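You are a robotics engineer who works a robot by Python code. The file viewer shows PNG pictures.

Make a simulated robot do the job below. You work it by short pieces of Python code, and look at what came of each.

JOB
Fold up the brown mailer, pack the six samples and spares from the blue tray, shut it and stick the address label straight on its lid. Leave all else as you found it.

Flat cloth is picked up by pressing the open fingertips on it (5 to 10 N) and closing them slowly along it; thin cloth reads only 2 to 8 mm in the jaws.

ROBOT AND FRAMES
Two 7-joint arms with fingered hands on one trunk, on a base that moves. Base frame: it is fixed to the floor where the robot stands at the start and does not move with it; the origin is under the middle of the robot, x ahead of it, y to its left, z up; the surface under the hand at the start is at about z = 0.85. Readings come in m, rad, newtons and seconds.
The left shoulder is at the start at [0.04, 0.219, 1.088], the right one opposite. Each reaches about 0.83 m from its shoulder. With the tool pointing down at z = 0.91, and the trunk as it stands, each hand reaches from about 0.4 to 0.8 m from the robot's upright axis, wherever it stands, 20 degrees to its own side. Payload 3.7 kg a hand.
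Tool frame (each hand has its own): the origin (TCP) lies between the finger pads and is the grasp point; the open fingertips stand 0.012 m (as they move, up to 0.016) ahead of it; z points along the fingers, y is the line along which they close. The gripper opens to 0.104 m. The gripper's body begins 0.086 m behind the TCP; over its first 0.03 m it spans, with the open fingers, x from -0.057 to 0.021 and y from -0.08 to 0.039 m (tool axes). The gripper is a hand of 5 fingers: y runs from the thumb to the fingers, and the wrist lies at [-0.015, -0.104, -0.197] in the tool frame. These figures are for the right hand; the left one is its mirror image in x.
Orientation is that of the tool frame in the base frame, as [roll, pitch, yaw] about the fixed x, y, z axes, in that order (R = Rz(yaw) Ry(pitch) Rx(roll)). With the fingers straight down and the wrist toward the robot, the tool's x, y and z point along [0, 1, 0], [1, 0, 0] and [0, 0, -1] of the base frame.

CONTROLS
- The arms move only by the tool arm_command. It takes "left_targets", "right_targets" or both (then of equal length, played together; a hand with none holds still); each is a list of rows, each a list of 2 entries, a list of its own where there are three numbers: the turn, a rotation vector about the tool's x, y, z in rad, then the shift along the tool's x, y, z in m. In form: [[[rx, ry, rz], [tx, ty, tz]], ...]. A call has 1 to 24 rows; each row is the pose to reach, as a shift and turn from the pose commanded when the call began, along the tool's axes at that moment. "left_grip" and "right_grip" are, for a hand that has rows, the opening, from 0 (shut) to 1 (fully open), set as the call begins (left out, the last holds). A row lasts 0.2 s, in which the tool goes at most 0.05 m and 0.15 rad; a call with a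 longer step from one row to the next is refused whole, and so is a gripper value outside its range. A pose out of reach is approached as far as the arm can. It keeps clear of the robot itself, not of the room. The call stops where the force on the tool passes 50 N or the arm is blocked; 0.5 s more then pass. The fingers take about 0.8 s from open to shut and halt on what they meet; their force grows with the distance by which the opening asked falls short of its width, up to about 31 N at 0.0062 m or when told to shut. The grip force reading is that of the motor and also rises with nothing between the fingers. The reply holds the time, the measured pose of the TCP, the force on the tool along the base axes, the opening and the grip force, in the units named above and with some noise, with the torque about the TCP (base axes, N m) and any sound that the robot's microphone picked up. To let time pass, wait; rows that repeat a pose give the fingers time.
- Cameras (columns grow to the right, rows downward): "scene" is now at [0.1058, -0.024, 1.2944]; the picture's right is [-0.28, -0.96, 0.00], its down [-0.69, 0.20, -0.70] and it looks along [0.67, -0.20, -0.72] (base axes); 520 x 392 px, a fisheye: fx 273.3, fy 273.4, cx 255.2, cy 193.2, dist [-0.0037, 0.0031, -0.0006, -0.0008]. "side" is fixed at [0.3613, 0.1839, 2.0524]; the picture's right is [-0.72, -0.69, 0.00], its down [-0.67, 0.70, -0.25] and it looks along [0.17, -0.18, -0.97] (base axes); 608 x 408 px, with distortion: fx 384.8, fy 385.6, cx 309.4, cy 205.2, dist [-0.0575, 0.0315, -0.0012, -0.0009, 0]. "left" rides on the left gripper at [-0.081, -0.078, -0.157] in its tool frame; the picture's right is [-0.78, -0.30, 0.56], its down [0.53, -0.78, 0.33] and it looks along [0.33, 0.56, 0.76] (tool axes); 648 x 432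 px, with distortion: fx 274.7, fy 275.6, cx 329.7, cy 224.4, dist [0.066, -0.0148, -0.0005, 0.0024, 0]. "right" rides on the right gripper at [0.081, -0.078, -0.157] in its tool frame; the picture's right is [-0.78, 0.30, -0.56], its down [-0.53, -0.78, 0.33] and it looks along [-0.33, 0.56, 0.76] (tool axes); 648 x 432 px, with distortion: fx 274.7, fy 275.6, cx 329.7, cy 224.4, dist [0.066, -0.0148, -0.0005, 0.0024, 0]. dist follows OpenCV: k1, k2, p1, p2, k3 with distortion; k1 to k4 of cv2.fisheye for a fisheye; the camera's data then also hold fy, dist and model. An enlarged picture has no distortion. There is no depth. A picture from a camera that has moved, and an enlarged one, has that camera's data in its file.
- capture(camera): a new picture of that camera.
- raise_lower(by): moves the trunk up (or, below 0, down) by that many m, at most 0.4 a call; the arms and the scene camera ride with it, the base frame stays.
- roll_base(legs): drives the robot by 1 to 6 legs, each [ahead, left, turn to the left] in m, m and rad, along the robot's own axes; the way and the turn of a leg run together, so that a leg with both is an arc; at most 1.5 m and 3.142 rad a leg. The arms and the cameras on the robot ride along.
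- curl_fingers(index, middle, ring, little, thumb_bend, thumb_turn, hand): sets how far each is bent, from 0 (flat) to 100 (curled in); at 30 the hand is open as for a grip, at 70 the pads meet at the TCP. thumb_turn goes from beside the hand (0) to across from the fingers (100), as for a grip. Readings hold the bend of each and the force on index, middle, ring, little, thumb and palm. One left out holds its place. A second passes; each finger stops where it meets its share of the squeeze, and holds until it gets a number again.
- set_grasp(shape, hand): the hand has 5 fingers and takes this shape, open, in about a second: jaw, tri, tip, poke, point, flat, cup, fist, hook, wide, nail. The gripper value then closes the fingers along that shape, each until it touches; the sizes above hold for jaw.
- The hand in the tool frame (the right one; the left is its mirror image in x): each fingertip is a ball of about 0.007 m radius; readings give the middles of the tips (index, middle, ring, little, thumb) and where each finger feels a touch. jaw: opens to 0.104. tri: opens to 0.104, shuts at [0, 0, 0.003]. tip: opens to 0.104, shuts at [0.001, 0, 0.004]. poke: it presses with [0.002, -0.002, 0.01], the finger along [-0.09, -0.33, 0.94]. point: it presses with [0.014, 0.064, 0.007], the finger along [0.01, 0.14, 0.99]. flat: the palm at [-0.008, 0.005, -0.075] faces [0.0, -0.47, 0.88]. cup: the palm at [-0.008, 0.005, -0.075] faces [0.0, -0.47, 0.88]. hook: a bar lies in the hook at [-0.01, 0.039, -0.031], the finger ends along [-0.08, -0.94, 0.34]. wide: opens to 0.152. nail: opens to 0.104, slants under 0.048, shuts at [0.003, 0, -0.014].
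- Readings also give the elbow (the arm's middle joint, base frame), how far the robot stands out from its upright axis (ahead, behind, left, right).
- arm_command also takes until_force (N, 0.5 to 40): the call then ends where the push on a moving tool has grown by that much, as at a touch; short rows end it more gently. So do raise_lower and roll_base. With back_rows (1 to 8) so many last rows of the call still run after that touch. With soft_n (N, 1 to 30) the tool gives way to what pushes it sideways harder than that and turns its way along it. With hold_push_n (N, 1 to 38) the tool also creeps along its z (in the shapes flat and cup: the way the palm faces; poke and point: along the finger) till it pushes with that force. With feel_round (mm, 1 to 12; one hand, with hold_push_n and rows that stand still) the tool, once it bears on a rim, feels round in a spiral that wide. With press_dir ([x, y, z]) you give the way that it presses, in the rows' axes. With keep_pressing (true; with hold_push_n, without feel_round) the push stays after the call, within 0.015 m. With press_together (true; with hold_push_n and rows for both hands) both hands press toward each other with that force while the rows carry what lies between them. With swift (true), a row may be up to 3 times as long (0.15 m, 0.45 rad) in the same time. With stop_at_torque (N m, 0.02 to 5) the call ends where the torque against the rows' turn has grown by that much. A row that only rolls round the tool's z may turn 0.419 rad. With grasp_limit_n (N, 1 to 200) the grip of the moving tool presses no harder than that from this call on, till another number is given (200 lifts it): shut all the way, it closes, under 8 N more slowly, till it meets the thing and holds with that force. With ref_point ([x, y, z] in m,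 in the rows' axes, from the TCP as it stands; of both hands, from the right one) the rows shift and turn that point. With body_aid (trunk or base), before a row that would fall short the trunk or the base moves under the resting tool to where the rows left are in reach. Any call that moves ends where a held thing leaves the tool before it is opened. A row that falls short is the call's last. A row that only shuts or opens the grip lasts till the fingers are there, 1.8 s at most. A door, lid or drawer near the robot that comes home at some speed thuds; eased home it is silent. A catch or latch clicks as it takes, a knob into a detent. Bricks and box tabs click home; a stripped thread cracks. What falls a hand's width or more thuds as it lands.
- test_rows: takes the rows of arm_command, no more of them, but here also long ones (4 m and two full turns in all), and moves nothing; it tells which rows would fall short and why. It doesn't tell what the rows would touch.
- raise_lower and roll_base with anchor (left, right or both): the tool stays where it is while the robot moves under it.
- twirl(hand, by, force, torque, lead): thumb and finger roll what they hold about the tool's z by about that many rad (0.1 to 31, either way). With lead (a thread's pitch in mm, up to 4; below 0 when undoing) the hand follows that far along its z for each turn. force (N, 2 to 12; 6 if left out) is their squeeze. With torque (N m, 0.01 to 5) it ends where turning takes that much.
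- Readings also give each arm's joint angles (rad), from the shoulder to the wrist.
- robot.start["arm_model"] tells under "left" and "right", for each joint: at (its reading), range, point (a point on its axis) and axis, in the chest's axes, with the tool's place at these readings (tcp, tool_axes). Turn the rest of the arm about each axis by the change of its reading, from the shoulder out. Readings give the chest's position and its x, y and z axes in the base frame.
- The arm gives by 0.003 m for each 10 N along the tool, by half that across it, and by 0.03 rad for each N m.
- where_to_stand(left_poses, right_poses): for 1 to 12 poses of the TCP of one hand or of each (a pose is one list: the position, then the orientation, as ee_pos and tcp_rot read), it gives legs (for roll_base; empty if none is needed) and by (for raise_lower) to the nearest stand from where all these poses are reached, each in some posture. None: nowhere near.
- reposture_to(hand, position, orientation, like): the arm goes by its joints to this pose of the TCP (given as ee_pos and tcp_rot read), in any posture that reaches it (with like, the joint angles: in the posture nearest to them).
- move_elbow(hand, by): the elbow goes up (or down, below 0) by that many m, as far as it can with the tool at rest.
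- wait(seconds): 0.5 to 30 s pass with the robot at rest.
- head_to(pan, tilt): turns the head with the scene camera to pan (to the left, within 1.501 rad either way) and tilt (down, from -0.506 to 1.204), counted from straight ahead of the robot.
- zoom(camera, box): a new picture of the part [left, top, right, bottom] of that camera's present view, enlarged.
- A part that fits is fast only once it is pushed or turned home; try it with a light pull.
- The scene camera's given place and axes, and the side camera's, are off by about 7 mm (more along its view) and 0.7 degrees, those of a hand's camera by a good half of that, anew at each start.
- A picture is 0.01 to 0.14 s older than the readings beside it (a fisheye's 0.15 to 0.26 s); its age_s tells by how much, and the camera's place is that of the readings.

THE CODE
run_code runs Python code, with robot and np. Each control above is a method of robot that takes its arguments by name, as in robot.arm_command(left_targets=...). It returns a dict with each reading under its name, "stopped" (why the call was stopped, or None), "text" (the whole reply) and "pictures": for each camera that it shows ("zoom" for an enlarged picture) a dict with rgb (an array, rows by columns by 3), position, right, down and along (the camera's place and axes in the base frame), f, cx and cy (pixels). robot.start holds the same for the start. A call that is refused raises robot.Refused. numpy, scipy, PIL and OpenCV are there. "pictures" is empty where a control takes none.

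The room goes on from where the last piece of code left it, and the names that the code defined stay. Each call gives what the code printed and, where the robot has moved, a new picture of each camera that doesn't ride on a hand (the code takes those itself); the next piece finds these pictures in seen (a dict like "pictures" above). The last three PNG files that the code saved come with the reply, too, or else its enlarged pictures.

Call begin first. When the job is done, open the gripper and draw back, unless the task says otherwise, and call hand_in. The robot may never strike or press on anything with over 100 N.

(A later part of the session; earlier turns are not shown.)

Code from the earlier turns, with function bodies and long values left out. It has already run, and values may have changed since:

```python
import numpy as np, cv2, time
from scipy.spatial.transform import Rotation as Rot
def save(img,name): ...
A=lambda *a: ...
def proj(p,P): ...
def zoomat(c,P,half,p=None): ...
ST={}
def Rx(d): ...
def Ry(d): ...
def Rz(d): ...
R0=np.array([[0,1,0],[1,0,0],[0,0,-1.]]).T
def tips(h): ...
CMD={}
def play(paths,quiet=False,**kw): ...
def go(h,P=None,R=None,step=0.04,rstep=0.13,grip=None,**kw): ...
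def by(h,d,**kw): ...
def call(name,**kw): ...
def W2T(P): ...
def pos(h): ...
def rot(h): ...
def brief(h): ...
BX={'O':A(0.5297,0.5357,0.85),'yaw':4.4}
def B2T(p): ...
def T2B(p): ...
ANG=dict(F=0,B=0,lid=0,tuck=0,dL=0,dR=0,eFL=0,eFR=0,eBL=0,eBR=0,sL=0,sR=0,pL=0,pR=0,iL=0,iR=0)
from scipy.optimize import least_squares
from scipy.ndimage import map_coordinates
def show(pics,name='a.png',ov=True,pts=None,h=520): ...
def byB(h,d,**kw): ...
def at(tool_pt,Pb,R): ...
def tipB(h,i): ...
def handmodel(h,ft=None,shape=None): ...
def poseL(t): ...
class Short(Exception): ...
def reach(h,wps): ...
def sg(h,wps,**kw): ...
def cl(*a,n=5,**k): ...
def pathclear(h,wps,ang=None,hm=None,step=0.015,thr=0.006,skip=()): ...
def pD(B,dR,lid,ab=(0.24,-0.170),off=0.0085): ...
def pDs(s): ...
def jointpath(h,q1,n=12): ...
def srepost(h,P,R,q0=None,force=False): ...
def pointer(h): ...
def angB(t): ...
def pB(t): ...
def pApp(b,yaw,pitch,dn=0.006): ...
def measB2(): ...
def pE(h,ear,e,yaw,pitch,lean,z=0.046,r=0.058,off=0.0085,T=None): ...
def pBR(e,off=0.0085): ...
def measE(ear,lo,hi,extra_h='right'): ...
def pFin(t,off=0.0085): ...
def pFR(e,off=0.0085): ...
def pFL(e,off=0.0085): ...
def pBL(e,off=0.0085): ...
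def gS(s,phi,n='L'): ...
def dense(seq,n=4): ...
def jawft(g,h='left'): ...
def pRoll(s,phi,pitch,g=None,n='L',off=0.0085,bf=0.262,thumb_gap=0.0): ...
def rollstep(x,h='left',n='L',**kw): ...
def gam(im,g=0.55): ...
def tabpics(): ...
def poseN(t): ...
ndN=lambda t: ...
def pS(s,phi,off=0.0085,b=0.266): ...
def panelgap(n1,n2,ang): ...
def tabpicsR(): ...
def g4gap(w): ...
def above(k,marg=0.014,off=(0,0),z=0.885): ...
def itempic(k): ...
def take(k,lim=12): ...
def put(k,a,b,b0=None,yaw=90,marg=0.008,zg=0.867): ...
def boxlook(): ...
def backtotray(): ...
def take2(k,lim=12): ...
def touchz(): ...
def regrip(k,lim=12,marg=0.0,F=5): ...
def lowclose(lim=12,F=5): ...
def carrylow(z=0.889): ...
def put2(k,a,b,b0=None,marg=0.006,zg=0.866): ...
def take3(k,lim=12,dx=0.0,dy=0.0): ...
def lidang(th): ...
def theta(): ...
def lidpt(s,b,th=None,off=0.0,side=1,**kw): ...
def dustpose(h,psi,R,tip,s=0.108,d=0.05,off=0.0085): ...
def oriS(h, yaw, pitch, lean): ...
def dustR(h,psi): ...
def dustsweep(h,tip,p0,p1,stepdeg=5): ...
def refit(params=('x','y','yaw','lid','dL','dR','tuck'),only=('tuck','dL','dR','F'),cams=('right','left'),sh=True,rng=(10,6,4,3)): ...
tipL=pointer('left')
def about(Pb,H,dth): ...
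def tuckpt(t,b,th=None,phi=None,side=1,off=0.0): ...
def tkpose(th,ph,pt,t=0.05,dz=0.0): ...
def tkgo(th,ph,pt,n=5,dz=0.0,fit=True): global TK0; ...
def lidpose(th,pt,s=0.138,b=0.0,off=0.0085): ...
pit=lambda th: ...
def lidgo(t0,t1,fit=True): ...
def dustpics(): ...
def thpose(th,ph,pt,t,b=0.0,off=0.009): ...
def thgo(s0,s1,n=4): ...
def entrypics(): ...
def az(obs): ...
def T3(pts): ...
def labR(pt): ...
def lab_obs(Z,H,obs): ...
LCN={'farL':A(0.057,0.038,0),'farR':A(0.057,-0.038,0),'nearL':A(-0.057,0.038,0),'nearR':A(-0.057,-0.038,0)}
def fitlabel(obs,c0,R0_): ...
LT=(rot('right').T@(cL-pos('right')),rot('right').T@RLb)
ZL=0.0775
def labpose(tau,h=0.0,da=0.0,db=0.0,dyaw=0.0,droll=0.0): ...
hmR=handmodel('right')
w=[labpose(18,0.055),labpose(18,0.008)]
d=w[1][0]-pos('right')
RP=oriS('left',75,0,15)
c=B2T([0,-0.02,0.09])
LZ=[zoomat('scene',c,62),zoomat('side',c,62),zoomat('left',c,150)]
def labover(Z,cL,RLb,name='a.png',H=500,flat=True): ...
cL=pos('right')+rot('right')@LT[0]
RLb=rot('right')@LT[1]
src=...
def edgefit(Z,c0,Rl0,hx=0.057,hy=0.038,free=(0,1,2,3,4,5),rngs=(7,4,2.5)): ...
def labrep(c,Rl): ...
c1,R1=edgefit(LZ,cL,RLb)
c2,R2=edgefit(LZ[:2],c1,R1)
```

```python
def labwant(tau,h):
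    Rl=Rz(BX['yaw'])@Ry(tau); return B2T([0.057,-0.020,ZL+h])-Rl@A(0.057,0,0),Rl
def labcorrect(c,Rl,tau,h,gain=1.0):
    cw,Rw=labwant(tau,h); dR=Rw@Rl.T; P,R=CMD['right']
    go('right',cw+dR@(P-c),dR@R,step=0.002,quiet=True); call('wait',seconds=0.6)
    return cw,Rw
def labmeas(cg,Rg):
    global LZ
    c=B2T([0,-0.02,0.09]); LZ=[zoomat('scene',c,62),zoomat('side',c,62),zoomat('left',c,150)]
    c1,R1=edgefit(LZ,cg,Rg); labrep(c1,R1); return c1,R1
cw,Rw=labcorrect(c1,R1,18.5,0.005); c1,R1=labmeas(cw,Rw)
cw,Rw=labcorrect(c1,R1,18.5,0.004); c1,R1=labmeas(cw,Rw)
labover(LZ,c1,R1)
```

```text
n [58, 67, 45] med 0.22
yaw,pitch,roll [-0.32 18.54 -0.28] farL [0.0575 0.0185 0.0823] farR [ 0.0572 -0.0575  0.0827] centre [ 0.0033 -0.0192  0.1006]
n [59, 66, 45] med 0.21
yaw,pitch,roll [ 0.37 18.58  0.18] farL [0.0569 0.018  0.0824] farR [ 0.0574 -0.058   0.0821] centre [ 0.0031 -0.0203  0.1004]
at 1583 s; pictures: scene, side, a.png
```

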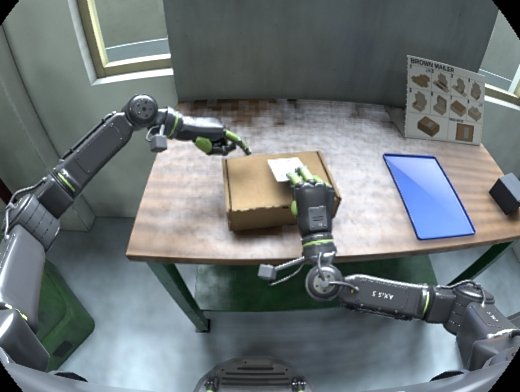

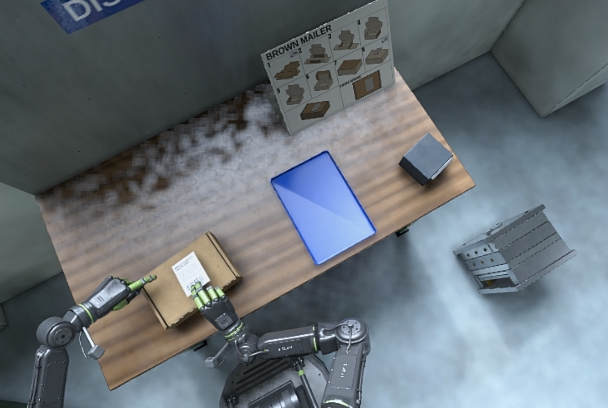

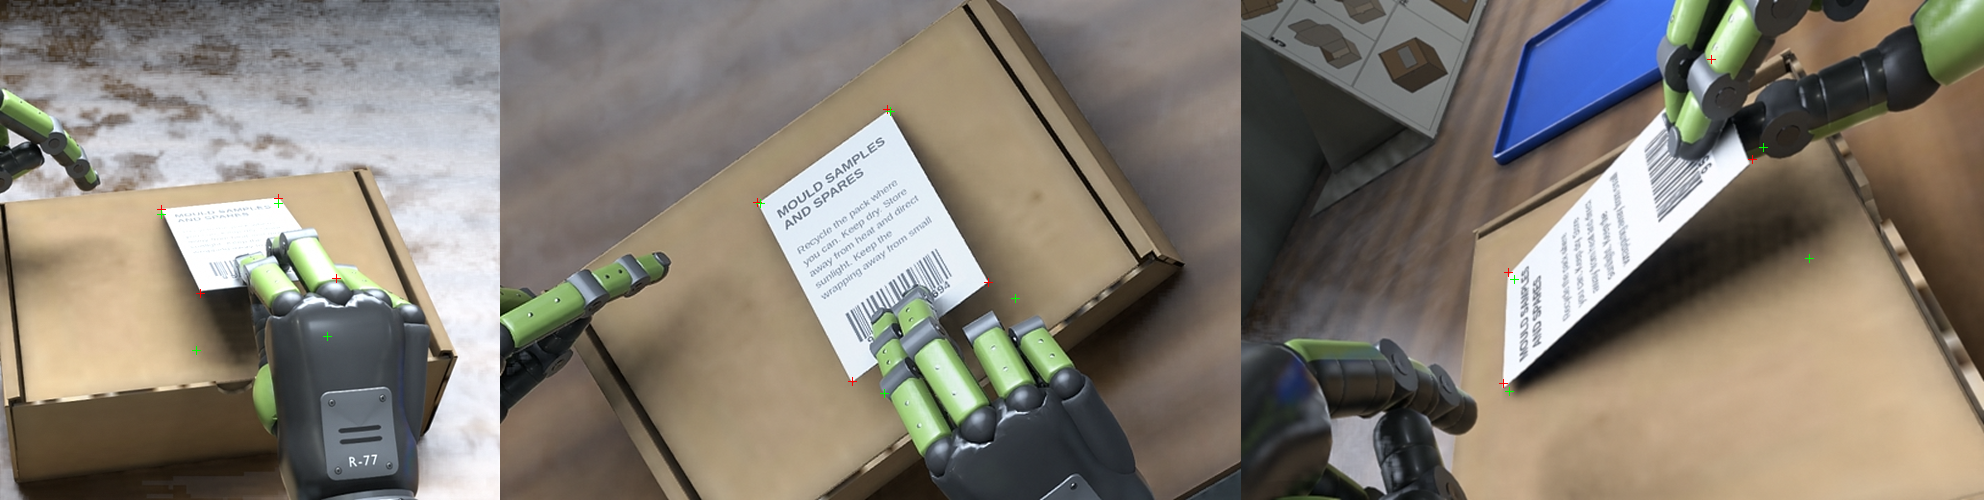

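```python
P,R=CMD['right']; far=c1+R1@A(0.057,0,0); dR=Rz(-0.2)
go('right',far+dR@(P-far)+A(0,0,-0.003),dR@R,step=0.0015,quiet=True); call('wait',seconds=0.6)
c1,R1=labmeas(c1+A(0,0,-0.003),R1)
by('right',[0,0,-0.0025],step=0.0012,quiet=True); call('wait',seconds=0.6)
c1,R1=labmeas(c1+A(0,0,-0.002),R1); print(brief('right'),ST['right_mean force'])
z=zoomat('left',B2T([0.057,0.0,ZL]),55); z2=zoomat('left',B2T([-0.06,-0.02,0.09]),80)
show([z,z2],ov=False,h=430)
```

```text
n [57, 66, 43] med 0.2
yaw,pitch,roll [ 0.39 18.56  0.16] farL [0.057  0.0185 0.0794] farR [ 0.0575 -0.0575  0.0792] centre [ 0.0032 -0.0198  0.0974]
n [58, 66, 44] med 0.2
yaw,pitch,roll [ 0.32 18.34  0.17] farL [0.0563 0.0189 0.078 ] farR [ 0.0567 -0.0571  0.0778] centre [ 0.0024 -0.0194  0.0958]
R p=[0.4787 0.5414 0.9628] f=[-0.3 -0.3  0. ] gap=0.0001 gf=10.1 ff=[4.0, 4.3, 0.0, 0.0, 8.3, 0.0] [0.16, -0.29, -0.15]
at 1586 s; pictures: scene, side, a.png
```

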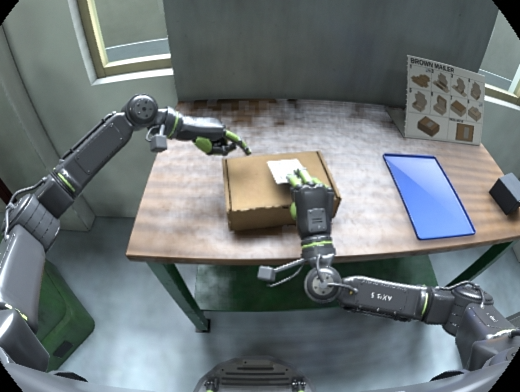

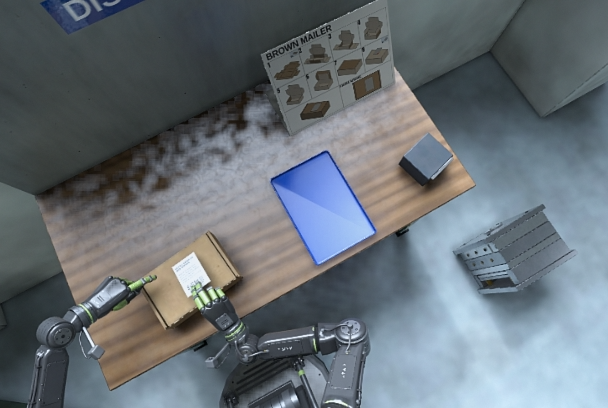

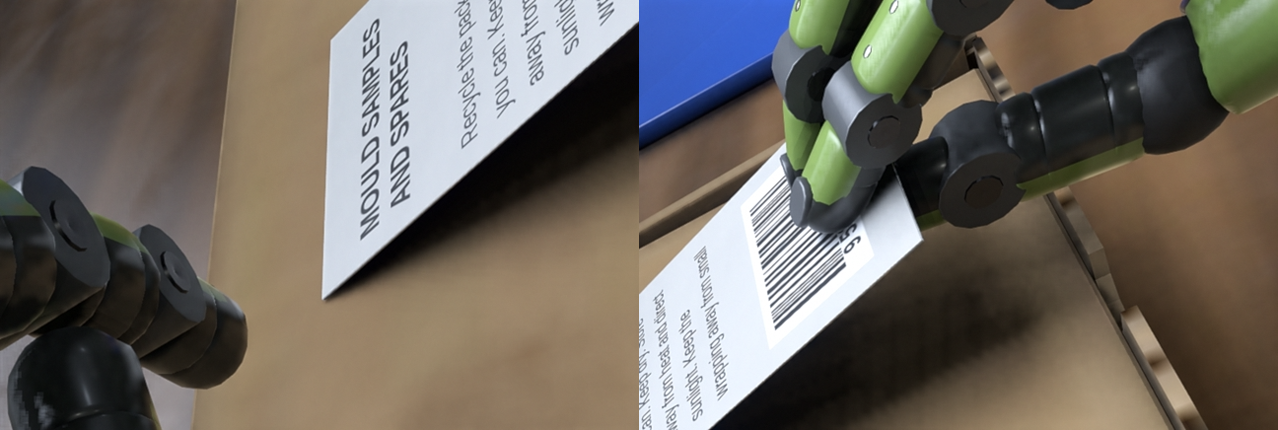

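```python
tipL=A(ST['left_fingertips'][0])
w=[(at(tipL,[0.050,-0.020,ZL+0.035],RP),RP),(at(tipL,[0.050,-0.020,ZL+0.016],RP),RP)]
print(pathclear('left',w,thr=0.008))
sg('left',w,step=0.015)
d=A(0.050,-0.020,ZL+0.015)-tipB('left',0); byB('left',d,quiet=True)
for k in range(12):
    by('left',[0,0,-0.0011],quiet=True)
    print(k,tipB('left',0),ST['left_finger forces'][0])
    if ST['left_finger forces'][0]>2.0: break
call('wait',seconds=0.6); print(ST['left_mean force'],ST['right_mean force'])
c1,R1=labmeas(c1,R1); labover(LZ,c1,R1)
```

```text
{}
L p=[0.5613 0.6126 0.9289] f=[-0.4  0.3  0.2] gap=0.0275 gf=0.0 ff=[0.0, 0.0, 0.1, 0.1, 0.0, 0.0]
0 [ 0.051  -0.0196  0.0916] 0.0
1 [ 0.0505 -0.0187  0.0895] 0.1
2 [ 0.0502 -0.018   0.0876] 0.1
3 [ 0.0507 -0.0197  0.0866] 0.2
4 [ 0.0506 -0.0207  0.0857] 0.6
5 [ 0.0506 -0.0206  0.085 ] 1.4
6 [ 0.0507 -0.0206  0.0847] 1.9
7 [ 0.0509 -0.02    0.0866] 2.8
[-0.32, 1.0, 2.34] [0.22, -0.61, -0.26]
n [51, 51, 34] med 0.21
yaw,pitch,roll [ 0.46 18.62 -0.29] farL [0.0557 0.0186 0.0783] farR [ 0.0564 -0.0574  0.0787] centre [ 0.002  -0.0199  0.0967]
at 1594 s; pictures: scene, side, a.png
```

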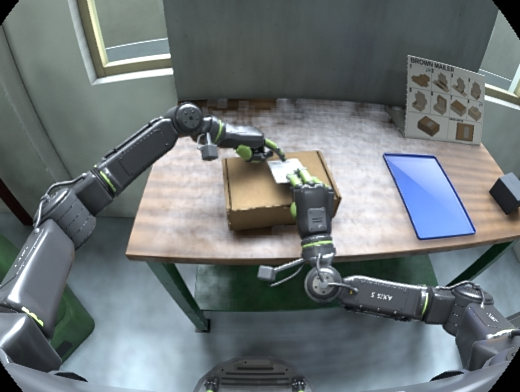

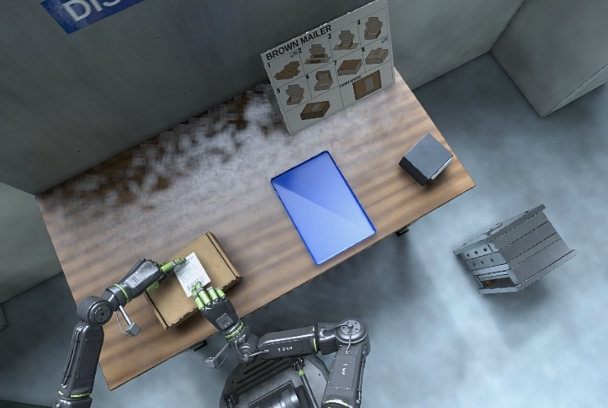

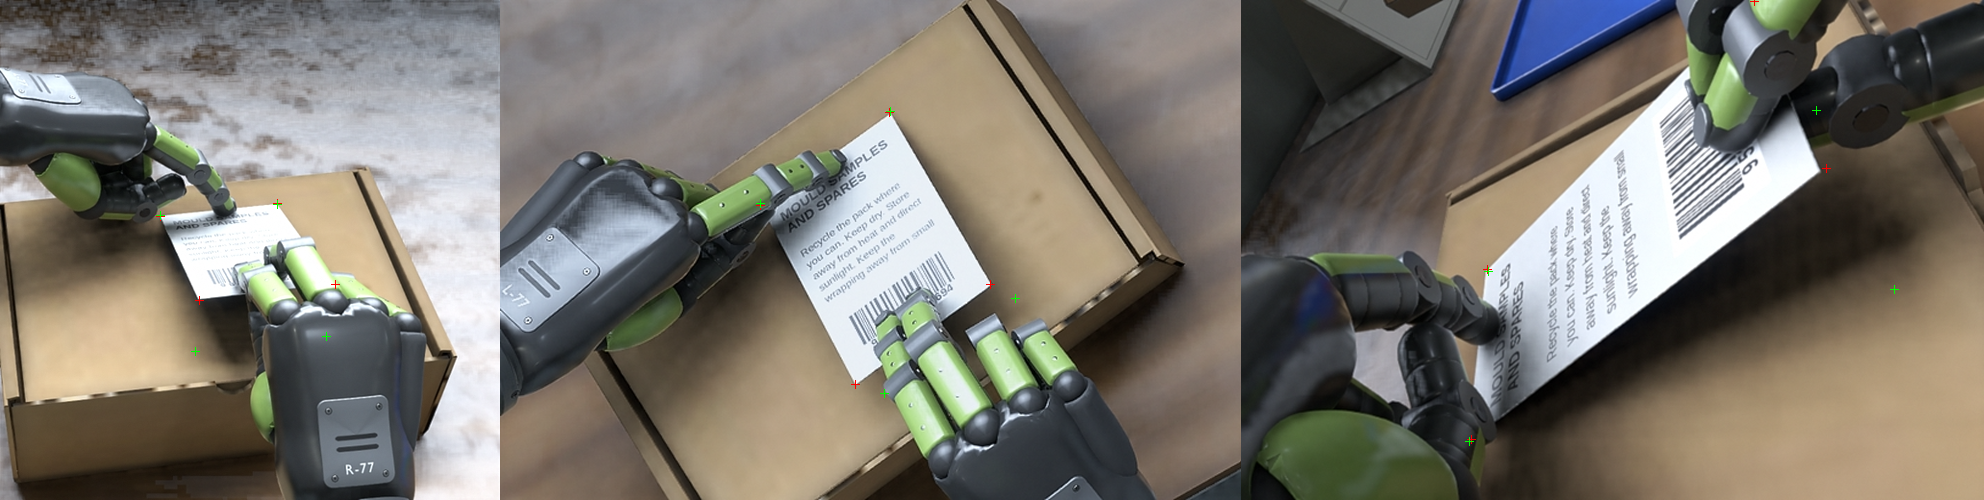

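```python
play({'right':[CMD['right']]*4},right_grip=0.06)
print(T2B(tips('right'))[[0,1,4]],ST['left_finger forces'][0])
c1,R1=labmeas(*labwant(16,0.0005))
for k in range(5):
    byB('right',[-0.003,0,0.0003],step=0.0015,quiet=True)
    print(k,tipB('right',4),ST['right_finger forces'],ST['left_finger forces'][0])
    if ST['left_finger forces'][0]<1.2: by('left',[0,0,-0.0008],quiet=True)
c=B2T([0,-0.02,0.09]); LZ=[zoomat('scene',c,62),zoomat('side',c,62),zoomat('left',c,150)]
labover(LZ,c1,R1)
```

```text
R p=[0.4786 0.5411 0.9625] f=[ 0.3 -0.2 -1.4] gap=0.0047 gf=0.0 ff=[0.0, 0.0, 0.0, 0.1, 0.2, 0.0]
[[-0.0374 -0.009   0.1198]
 [-0.0376 -0.0265  0.1197]
 [-0.043  -0.0176  0.1008]] 2.7
n [48, 50, 30] med 0.24
yaw,pitch,roll [ 0.57 17.46 -0.29] farL [0.0556 0.0185 0.0784] farR [ 0.0564 -0.0575  0.0787] centre [ 0.0016 -0.02    0.0957]
0 [-0.0464 -0.0192  0.0999] [0.1, 0.0, 0.1, 0.0, 0.2, 0.0] 2.5
1 [-0.0496 -0.0185  0.1021] [0.1, 0.1, 0.0, 0.0, 0.2, 0.0] 2.5
2 [-0.0512 -0.0174  0.1016] [0.1, 0.0, 0.0, 0.0, 0.3, 0.0] 2.5
3 [-0.0548 -0.0176  0.1016] [0.0, 0.0, 0.1, 0.0, 0.1, 0.1] 2.4
4 [-0.0578 -0.0186  0.1008] [0.1, 0.0, 0.0, 0.0, 0.1, 0.1] 2.4
at 1600 s; pictures: scene, side, a.png
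```

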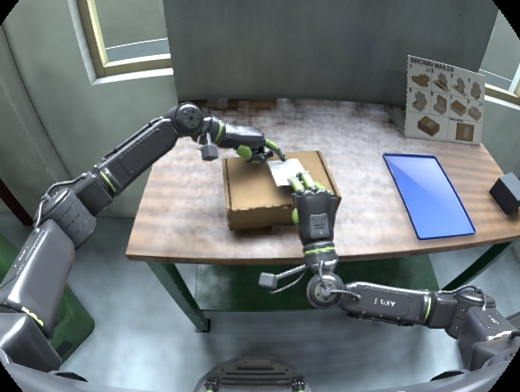

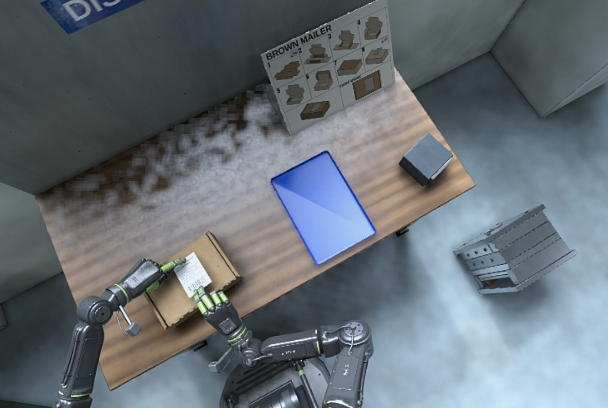

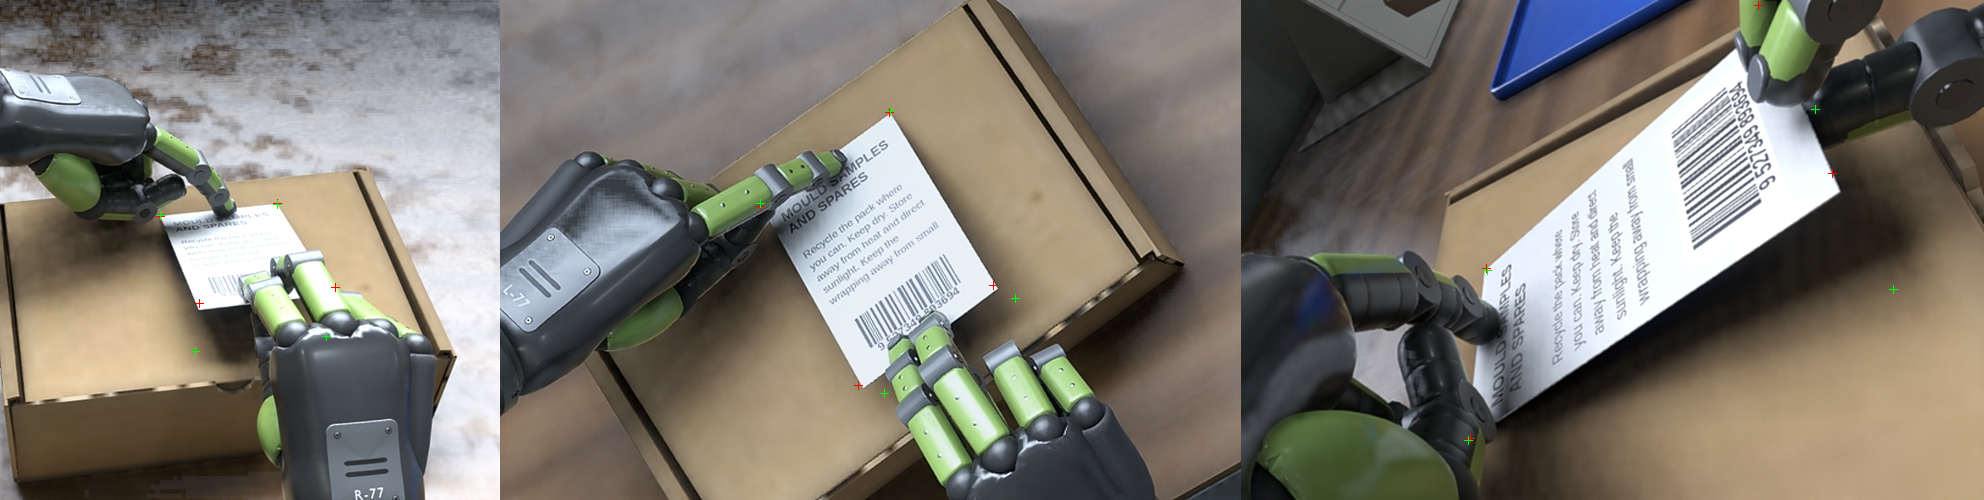

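```python
print(cl('right',*CMD['right'],thr=0.015))
byB('right',[0,0,-0.004],step=0.0015,quiet=True,until_force=1.5)
for k in range(6):
    byB('right',[-0.002,0,-0.0003],step=0.001,quiet=True)
    print(k,tipB('right',4),ST['right_finger forces'],ST['left_finger forces'][0],tipB('left',0))
    if ST['left_finger forces'][0]<1.5: by('left',[0,0,-0.001],quiet=True)
byB('right',[-0.012,0,0.003],step=0.004,quiet=True)
c1,R1=labmeas(*labwant(0.5,0.0005))
labover(LZ,c1,R1)
```

```text
{'thumbM|F': 8.5, 'thumbM|lid': 9.4, 'thumbM|tuck': 9.4, 'thumb|F': 9.5, 'thumb|lid': 10.4}
0 [-0.0596 -0.0182  0.0977] [0.0, 0.0, 0.0, 0.0, 0.1, 0.0] 2.3 [ 0.0507 -0.02    0.0862]
1 [-0.0613 -0.0176  0.0972] [0.1, 0.0, 0.1, 0.0, 0.2, 0.0] 2.4 [ 0.0515 -0.0208  0.0857]
2 [-0.0624 -0.0183  0.097 ] [0.1, 0.0, 0.1, 0.0, 0.4, 0.0] 2.1 [ 0.0514 -0.0208  0.0853]
3 [-0.0645 -0.0174  0.0964] [0.1, 0.1, 0.1, 0.0, 0.0, 0.0] 1.1 [ 0.0509 -0.0215  0.0832]
4 [-0.0668 -0.0173  0.0965] [0.0, 0.0, 0.0, 0.0, 0.0, 0.1] 1.7 [ 0.0515 -0.0197  0.0833]
5 [-0.0691 -0.0177  0.0968] [0.0, 0.0, 0.0, 0.0, 0.0, 0.1] 1.6 [ 0.0516 -0.0195  0.0834]
n [55, 59, 60] med 0.18
yaw,pitch,roll [ 0.27 -1.68  0.16] farL [0.0571 0.0182 0.0772] farR [ 0.0575 -0.0577  0.077 ] centre [ 0.0004 -0.02    0.0754]
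at 1608 s; pictures: scene, side, a.png
```

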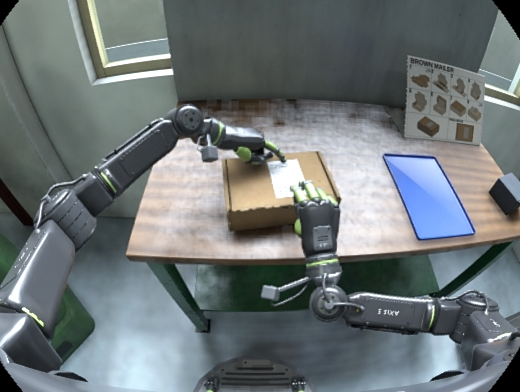

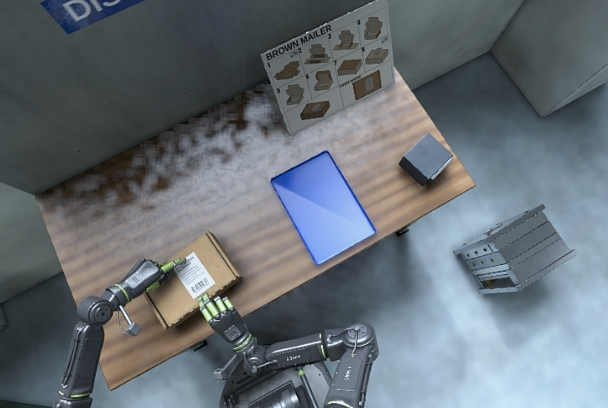

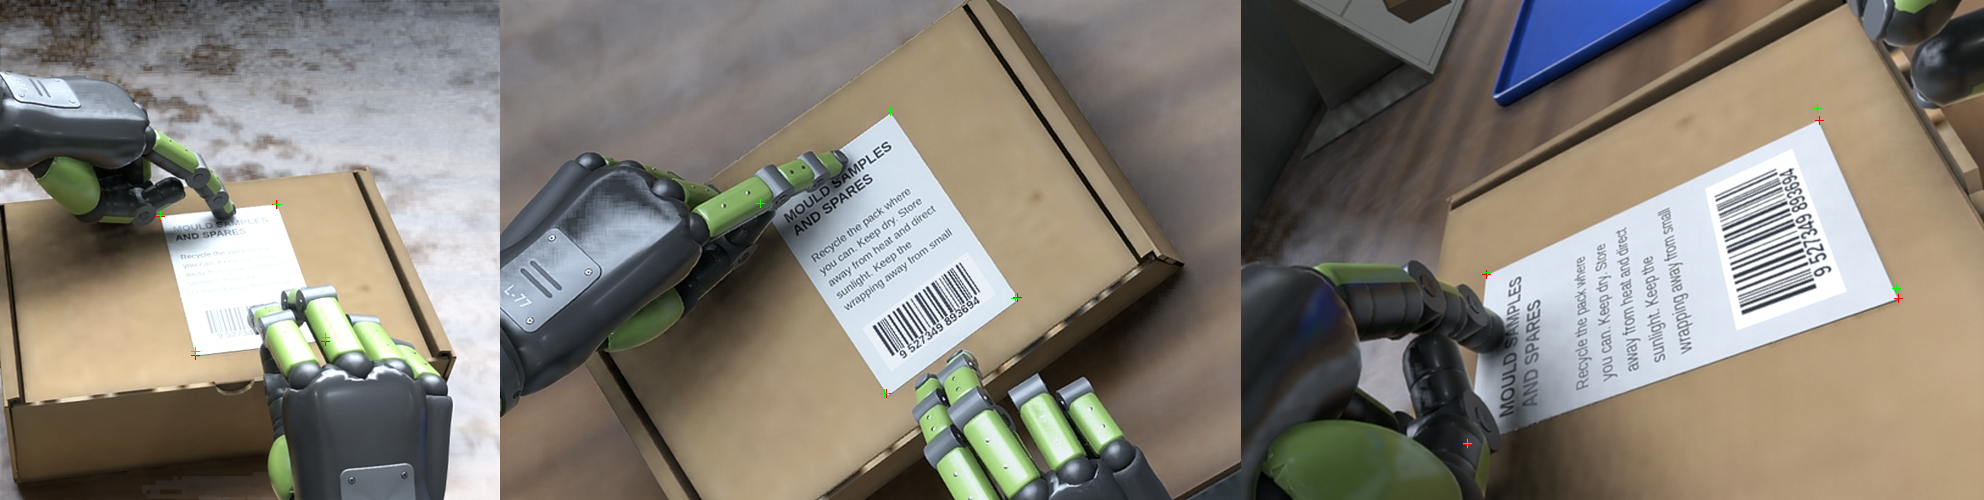

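```python
sg('right',[(CMD['right'][0]+A(-0.015,-0.0,0.04),None),(A(0.45,0.36,1.03),Rz(25)@Ry(-45)@R0)],step=0.025,rstep=0.1,grip=0.5,grasp_limit_n=200)
def pressat(a,b,F=8,R=None,move=True):
    R=R if R is not None else RQ; zl=0.0754+a*0.0293
    if move:
        P0=CMD['left'][0]
        sg('left',[(at(tipL,[a,b,zl+0.017],R),R)],step=0.02,quiet=True)
        byB('left',A(a,b,zl+0.011)-tipB('left',0),quiet=True)
    n=0
    while ST['left_finger forces'][0]<F and n<14:
        by('left',[0,0,-0.0022 if ST['left_finger forces'][0]<F-2 else -0.0012],quiet=True); n+=1
    call('wait',seconds=1.0); print((a,b),tipB('left',0),ST['left_finger forces'],ST['left_mean force'])
    by('left',[0,0,0.0022*n+0.008],step=0.005,quiet=True)
RQ=oriS('left',70,0,0)
pressat(0.051,-0.02,6,R=RP,move=False)
print(tipB('left',0))
by('left',[0,0,0.006],quiet=True)
pressat(0.0,-0.02,8)
c1,R1=labmeas(c1,R1); labover(LZ,c1,R1)
```

```text
R p=[0.4489 0.3626 1.0312] f=[ 0.1 -0.3  0.4] gap=0.0509 gf=0.0 ff=[0.0, 0.0, 0.0, 0.0, 0.0, 0.0]
(0.051, -0.02) [ 0.0524 -0.0215  0.0817] [6.5, 0.0, 0.0, 0.1, 0.0, 0.1] [-0.3, 2.08, 6.5]
[ 0.0508 -0.02    0.0907]
(0.0, -0.02) [ 0.0012 -0.0216  0.0811] [8.4, 0.0, 0.1, 0.0, 0.0, 0.0] [-0.69, 3.32, 8.19]
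n [57, 72, 51] med 0.12
yaw,pitch,roll [ 0.43 -1.55 -0.14] farL [0.0556 0.0183 0.0781] farR [ 0.0561 -0.0577  0.0783] centre [-0.0011 -0.0201  0.0767]
at 1624 s; pictures: scene, side, a.png
```

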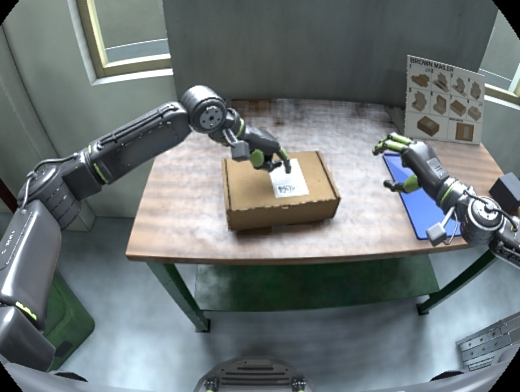

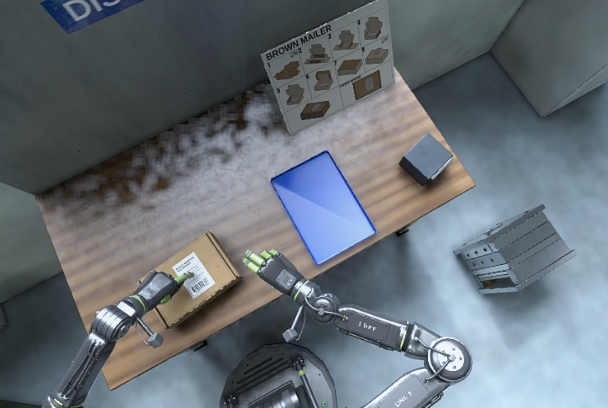

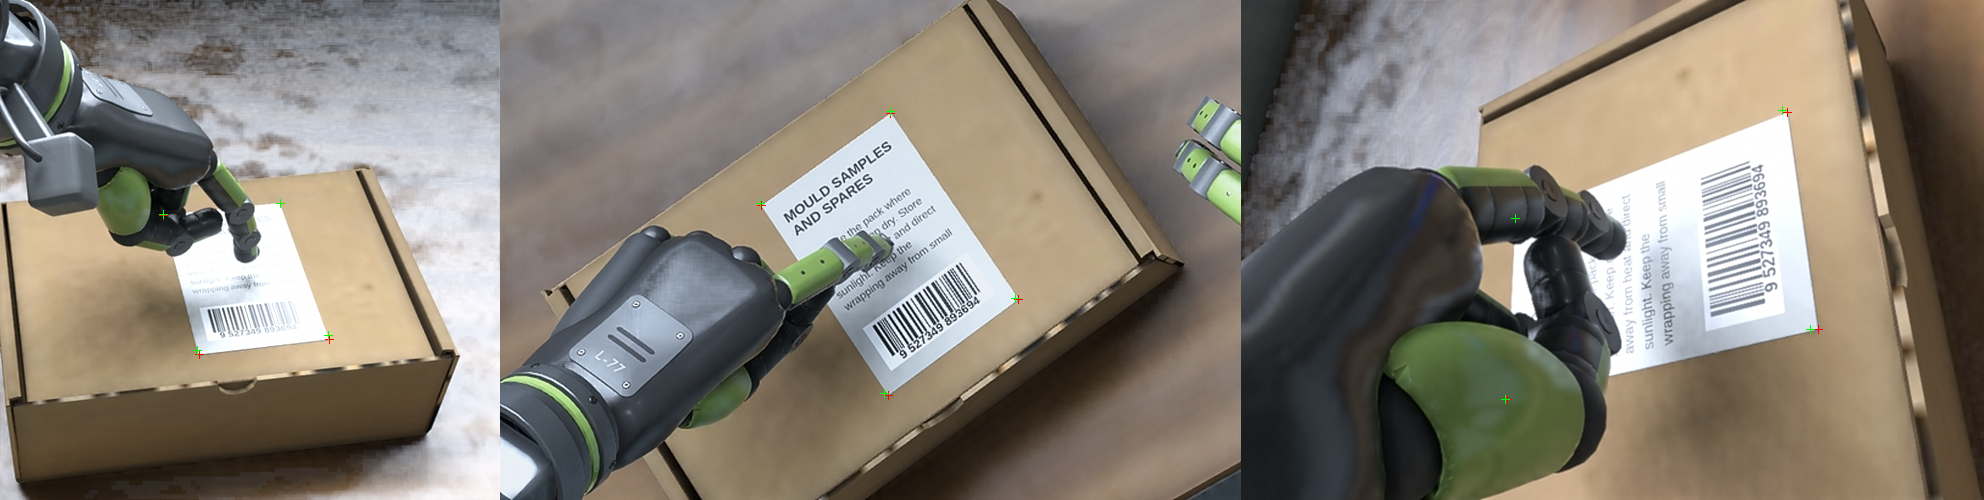

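```python
RQ=oriS('left',70,0,-10)
pts=[(-0.024,-0.02),(-0.048,-0.02),(-0.048,-0.049),(-0.016,-0.049),(0.016,-0.049),(0.048,-0.049),(0.026,-0.02),(0.048,0.009),(0.016,0.009),(-0.016,0.009),(-0.048,0.009)]
print(reach('left',[(at(tipL,[a,b,0.083],RQ),RQ) for a,b in pts]))
by('left',[0,0,0.006],quiet=True)
for a,b in pts: pressat(a,b,7.5)
sg('left',[(CMD['left'][0]+A(0,0.01,0.04),None),(at(tipL,[0.0,0.16,0.16],RP),RP)],step=0.025)
c1,R1=labmeas(c1,R1); labover(LZ,c1,R1)
```

```text
(True, 'every row is in reach')
(-0.024, -0.02) [-0.024  -0.0204  0.0824] [6.9, 0.0, 0.0, 0.0, 0.1, 0.0] [-0.5, 2.26, 7.07]
(-0.048, -0.02) [-0.048  -0.0219  0.0814] [8.6, 0.1, 0.1, 0.0, 0.0, 0.0] [-1.45, 2.77, 8.62]
(-0.048, -0.049) [-0.0469 -0.048   0.0827] [8.1, 0.1, 0.0, 0.0, 0.0, 0.0] [-0.3, 2.25, 8.17]
(-0.016, -0.049) [-0.0143 -0.0508  0.0817] [8.5, 0.0, 0.0, 0.1, 0.0, 0.0] [-0.04, 2.68, 8.5]
(0.016, -0.049) [ 0.0183 -0.0495  0.0821] [8.1, 0.0, 0.0, 0.1, 0.0, 0.0] [-0.68, 2.86, 7.87]
(0.048, -0.049) [ 0.0486 -0.0504  0.0825] [7.7, 0.1, 0.1, 0.1, 0.0, 0.1] [-0.48, 2.43, 7.57]
(0.026, -0.02) [ 0.0262 -0.0211  0.0827] [8.4, 0.1, 0.1, 0.1, 0.0, 0.0] [-0.57, 2.75, 8.34]
(0.048, 0.009) [0.0488 0.0074 0.084 ] [8.1, 0.0, 0.0, 0.1, 0.0, 0.0] [-0.48, 2.46, 7.92]
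(0.016, 0.009) [0.0183 0.0079 0.0821] [7.7, 0.0, 0.0, 0.1, 0.0, 0.0] [-0.6, 2.59, 7.62]
(-0.016, 0.009) [-0.0137  0.0091  0.0813] [8.8, 0.0, 0.1, 0.0, 0.1, 0.1] [-0.71, 2.61, 8.59]
(-0.048, 0.009) [-0.0503  0.0095  0.0798] [8.9, 0.0, 0.0, 0.1, 0.0, 0.0] [-0.64, 2.68, 8.88]
L p=[0.4886 0.783  0.99  ] f=[-0.6 -0.9 -0.7] gap=0.0276 gf=0.0 ff=[0.0, 0.1, 0.0, 0.0, 0.1, 0.1]
n [76, 76, 76] med 0.18
yaw,pitch,roll [ 0.44 -1.66 -0.04] farL [0.056  0.0182 0.0778] farR [ 0.0566 -0.0578  0.0779] centre [-0.0007 -0.0202  0.0762]
at 1693 s; pictures: scene, side, a.png
```

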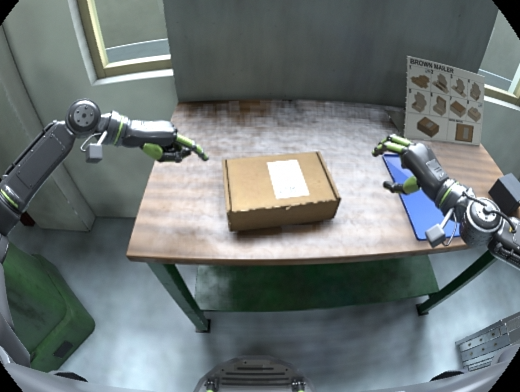

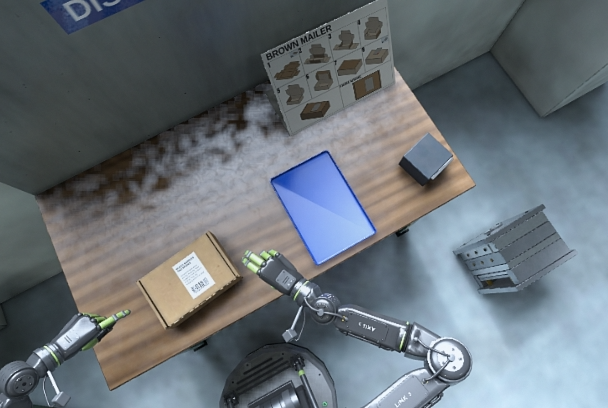

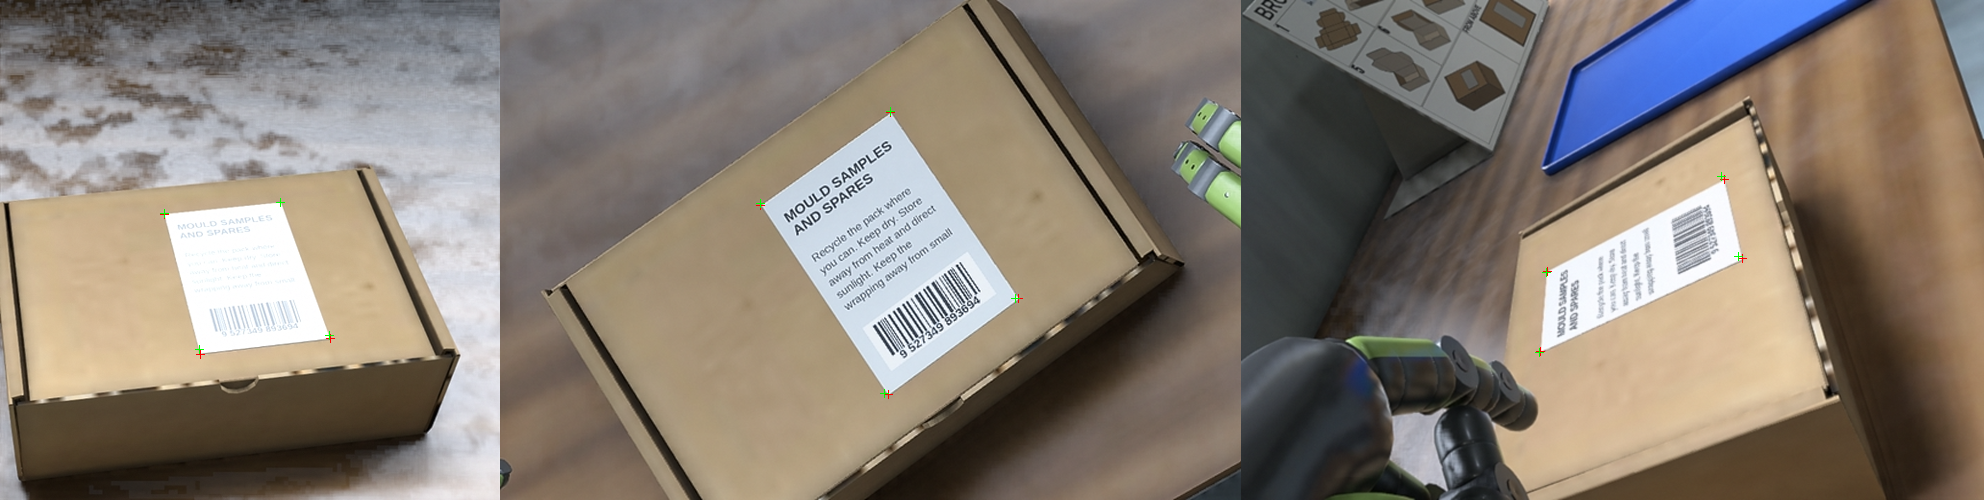

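```python
RQ=oriS('left',70,0,0)
sg('left',[(at(tipL,[0.0,0.05,0.12],RQ),RQ),(at(tipL,[-0.035,-0.015,0.094],RQ),RQ)],step=0.025,quiet=True)
for n in range(14):
    by('left',[0,0,-0.0013],quiet=True)
    if ST['left_finger forces'][0]>2.2: break
for k in range(5):
    byB('left',[0,-0.0016,0],quiet=True); call('wait',seconds=0.5)
    print(tipB('left',0),(W2T(ST['left_mean force'])@Rz(BX['yaw'])).round(1))
by('left',[0,0,0.02],step=0.004,quiet=True)
sg('left',[(at(tipL,[0.0,0.16,0.16],RP),RP)],step=0.025,quiet=True)
c1,R1=labmeas(c1,R1); labover(LZ,c1,R1)
```

```text
[-0.0313 -0.0174  0.0819] [-0.2  1.3  3.5]
[-0.0301 -0.0182  0.0804] [-0.3  1.7  3.2]
[-0.0299 -0.02    0.0801] [-0.7  1.3  2.9]
[-0.0304 -0.0196  0.0795] [-0.5  1.2  2.8]
[-0.0305 -0.0222  0.0819] [-0.3  1.5  3. ]
n [76, 76, 76] med 0.18
yaw,pitch,roll [ 0.45 -1.64 -0.06] farL [0.0562 0.0182 0.0778] farR [ 0.0568 -0.0578  0.0779] centre [-0.0005 -0.0202  0.0762]
at 1709 s; pictures: scene, side, a.png
```

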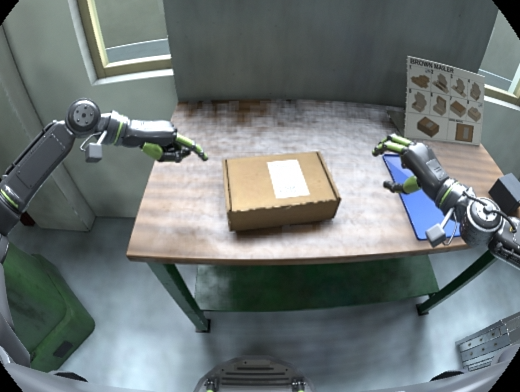

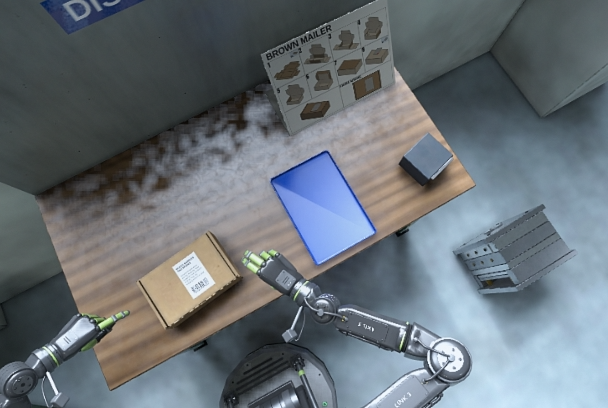

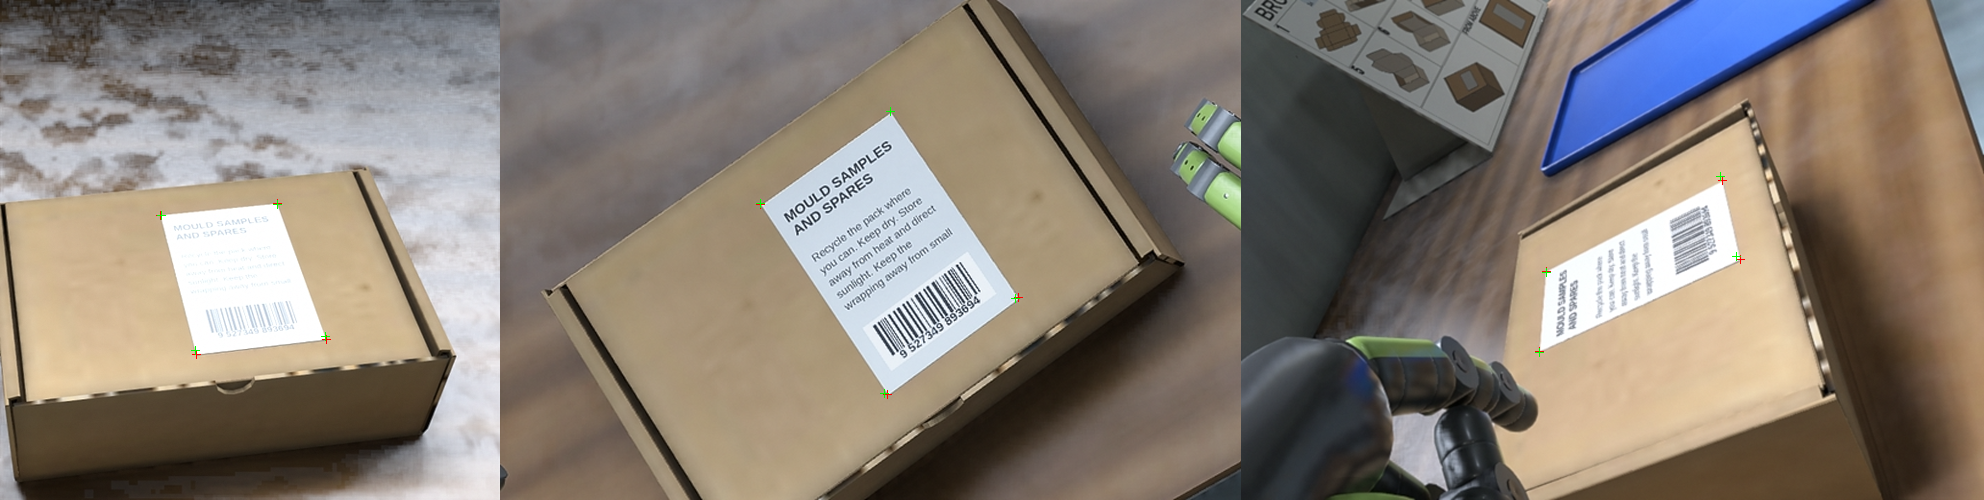

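```python
call('set_grasp',shape='poke',hand='left'); call('wait',seconds=0.6); tp=A(ST['left_fingertips'][0])
RK=oriS('left',65,5,15)
print(cl('left',at(tp,[0,-0.02,0.083],RK),RK,thr=0.02),reach('left',[(at(tp,[a,-0.02,0.083],RK),RK) for a in (0,0.035,-0.035)]))
for a in (0.0,0.035,-0.035):
    zl=0.0762+a*0.029
    sg('left',[(at(tp,[a,-0.02,zl+0.025],RK),RK),(at(tp,[a,-0.02,zl+0.012],RK),RK)],step=0.02,quiet=True)
    n=0
    while ST['left_finger forces'][0]<13.5 and n<14:
        by('left',[0,0,-0.002 if ST['left_finger forces'][0]<10 else -0.001],quiet=True); n+=1
        if tipB('left',0)[2]<zl+0.0005: print('sinks'); break
    call('wait',seconds=1.5); print(a,tipB('left',0),ST['left_mean force'])
    by('left',[0,0,0.002*n+0.012],step=0.005,quiet=True)
sg('left',[(CMD['left'][0]+A(0,0.01,0.03),None),(at(tp,[-0.01,0.11,0.15],RP),RP)],step=0.025,quiet=True)
c1,R1=labmeas(c1,R1); labover(LZ,c1,R1)
```

```text
{'index|lid': -1.6, 'indexM|lid': 13.6} (True, 'every row is in reach')
0.0 [ 0.0026 -0.0201  0.0825] [-1.05, 1.73, 13.9]
0.035 [ 0.0396 -0.0193  0.081 ] [0.48, 2.2, 13.71]
-0.035 [-0.0326 -0.0204  0.0829] [-0.65, 3.21, 14.7]
n [76, 76, 76] med 0.38
yaw,pitch,roll [ 0.39 -1.78  0.03] farL [0.0566 0.0181 0.0774] farR [ 0.0571 -0.0579  0.0774] centre [-0.0001 -0.0203  0.0756]
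at 1740 s; pictures: scene, side, a.png
```

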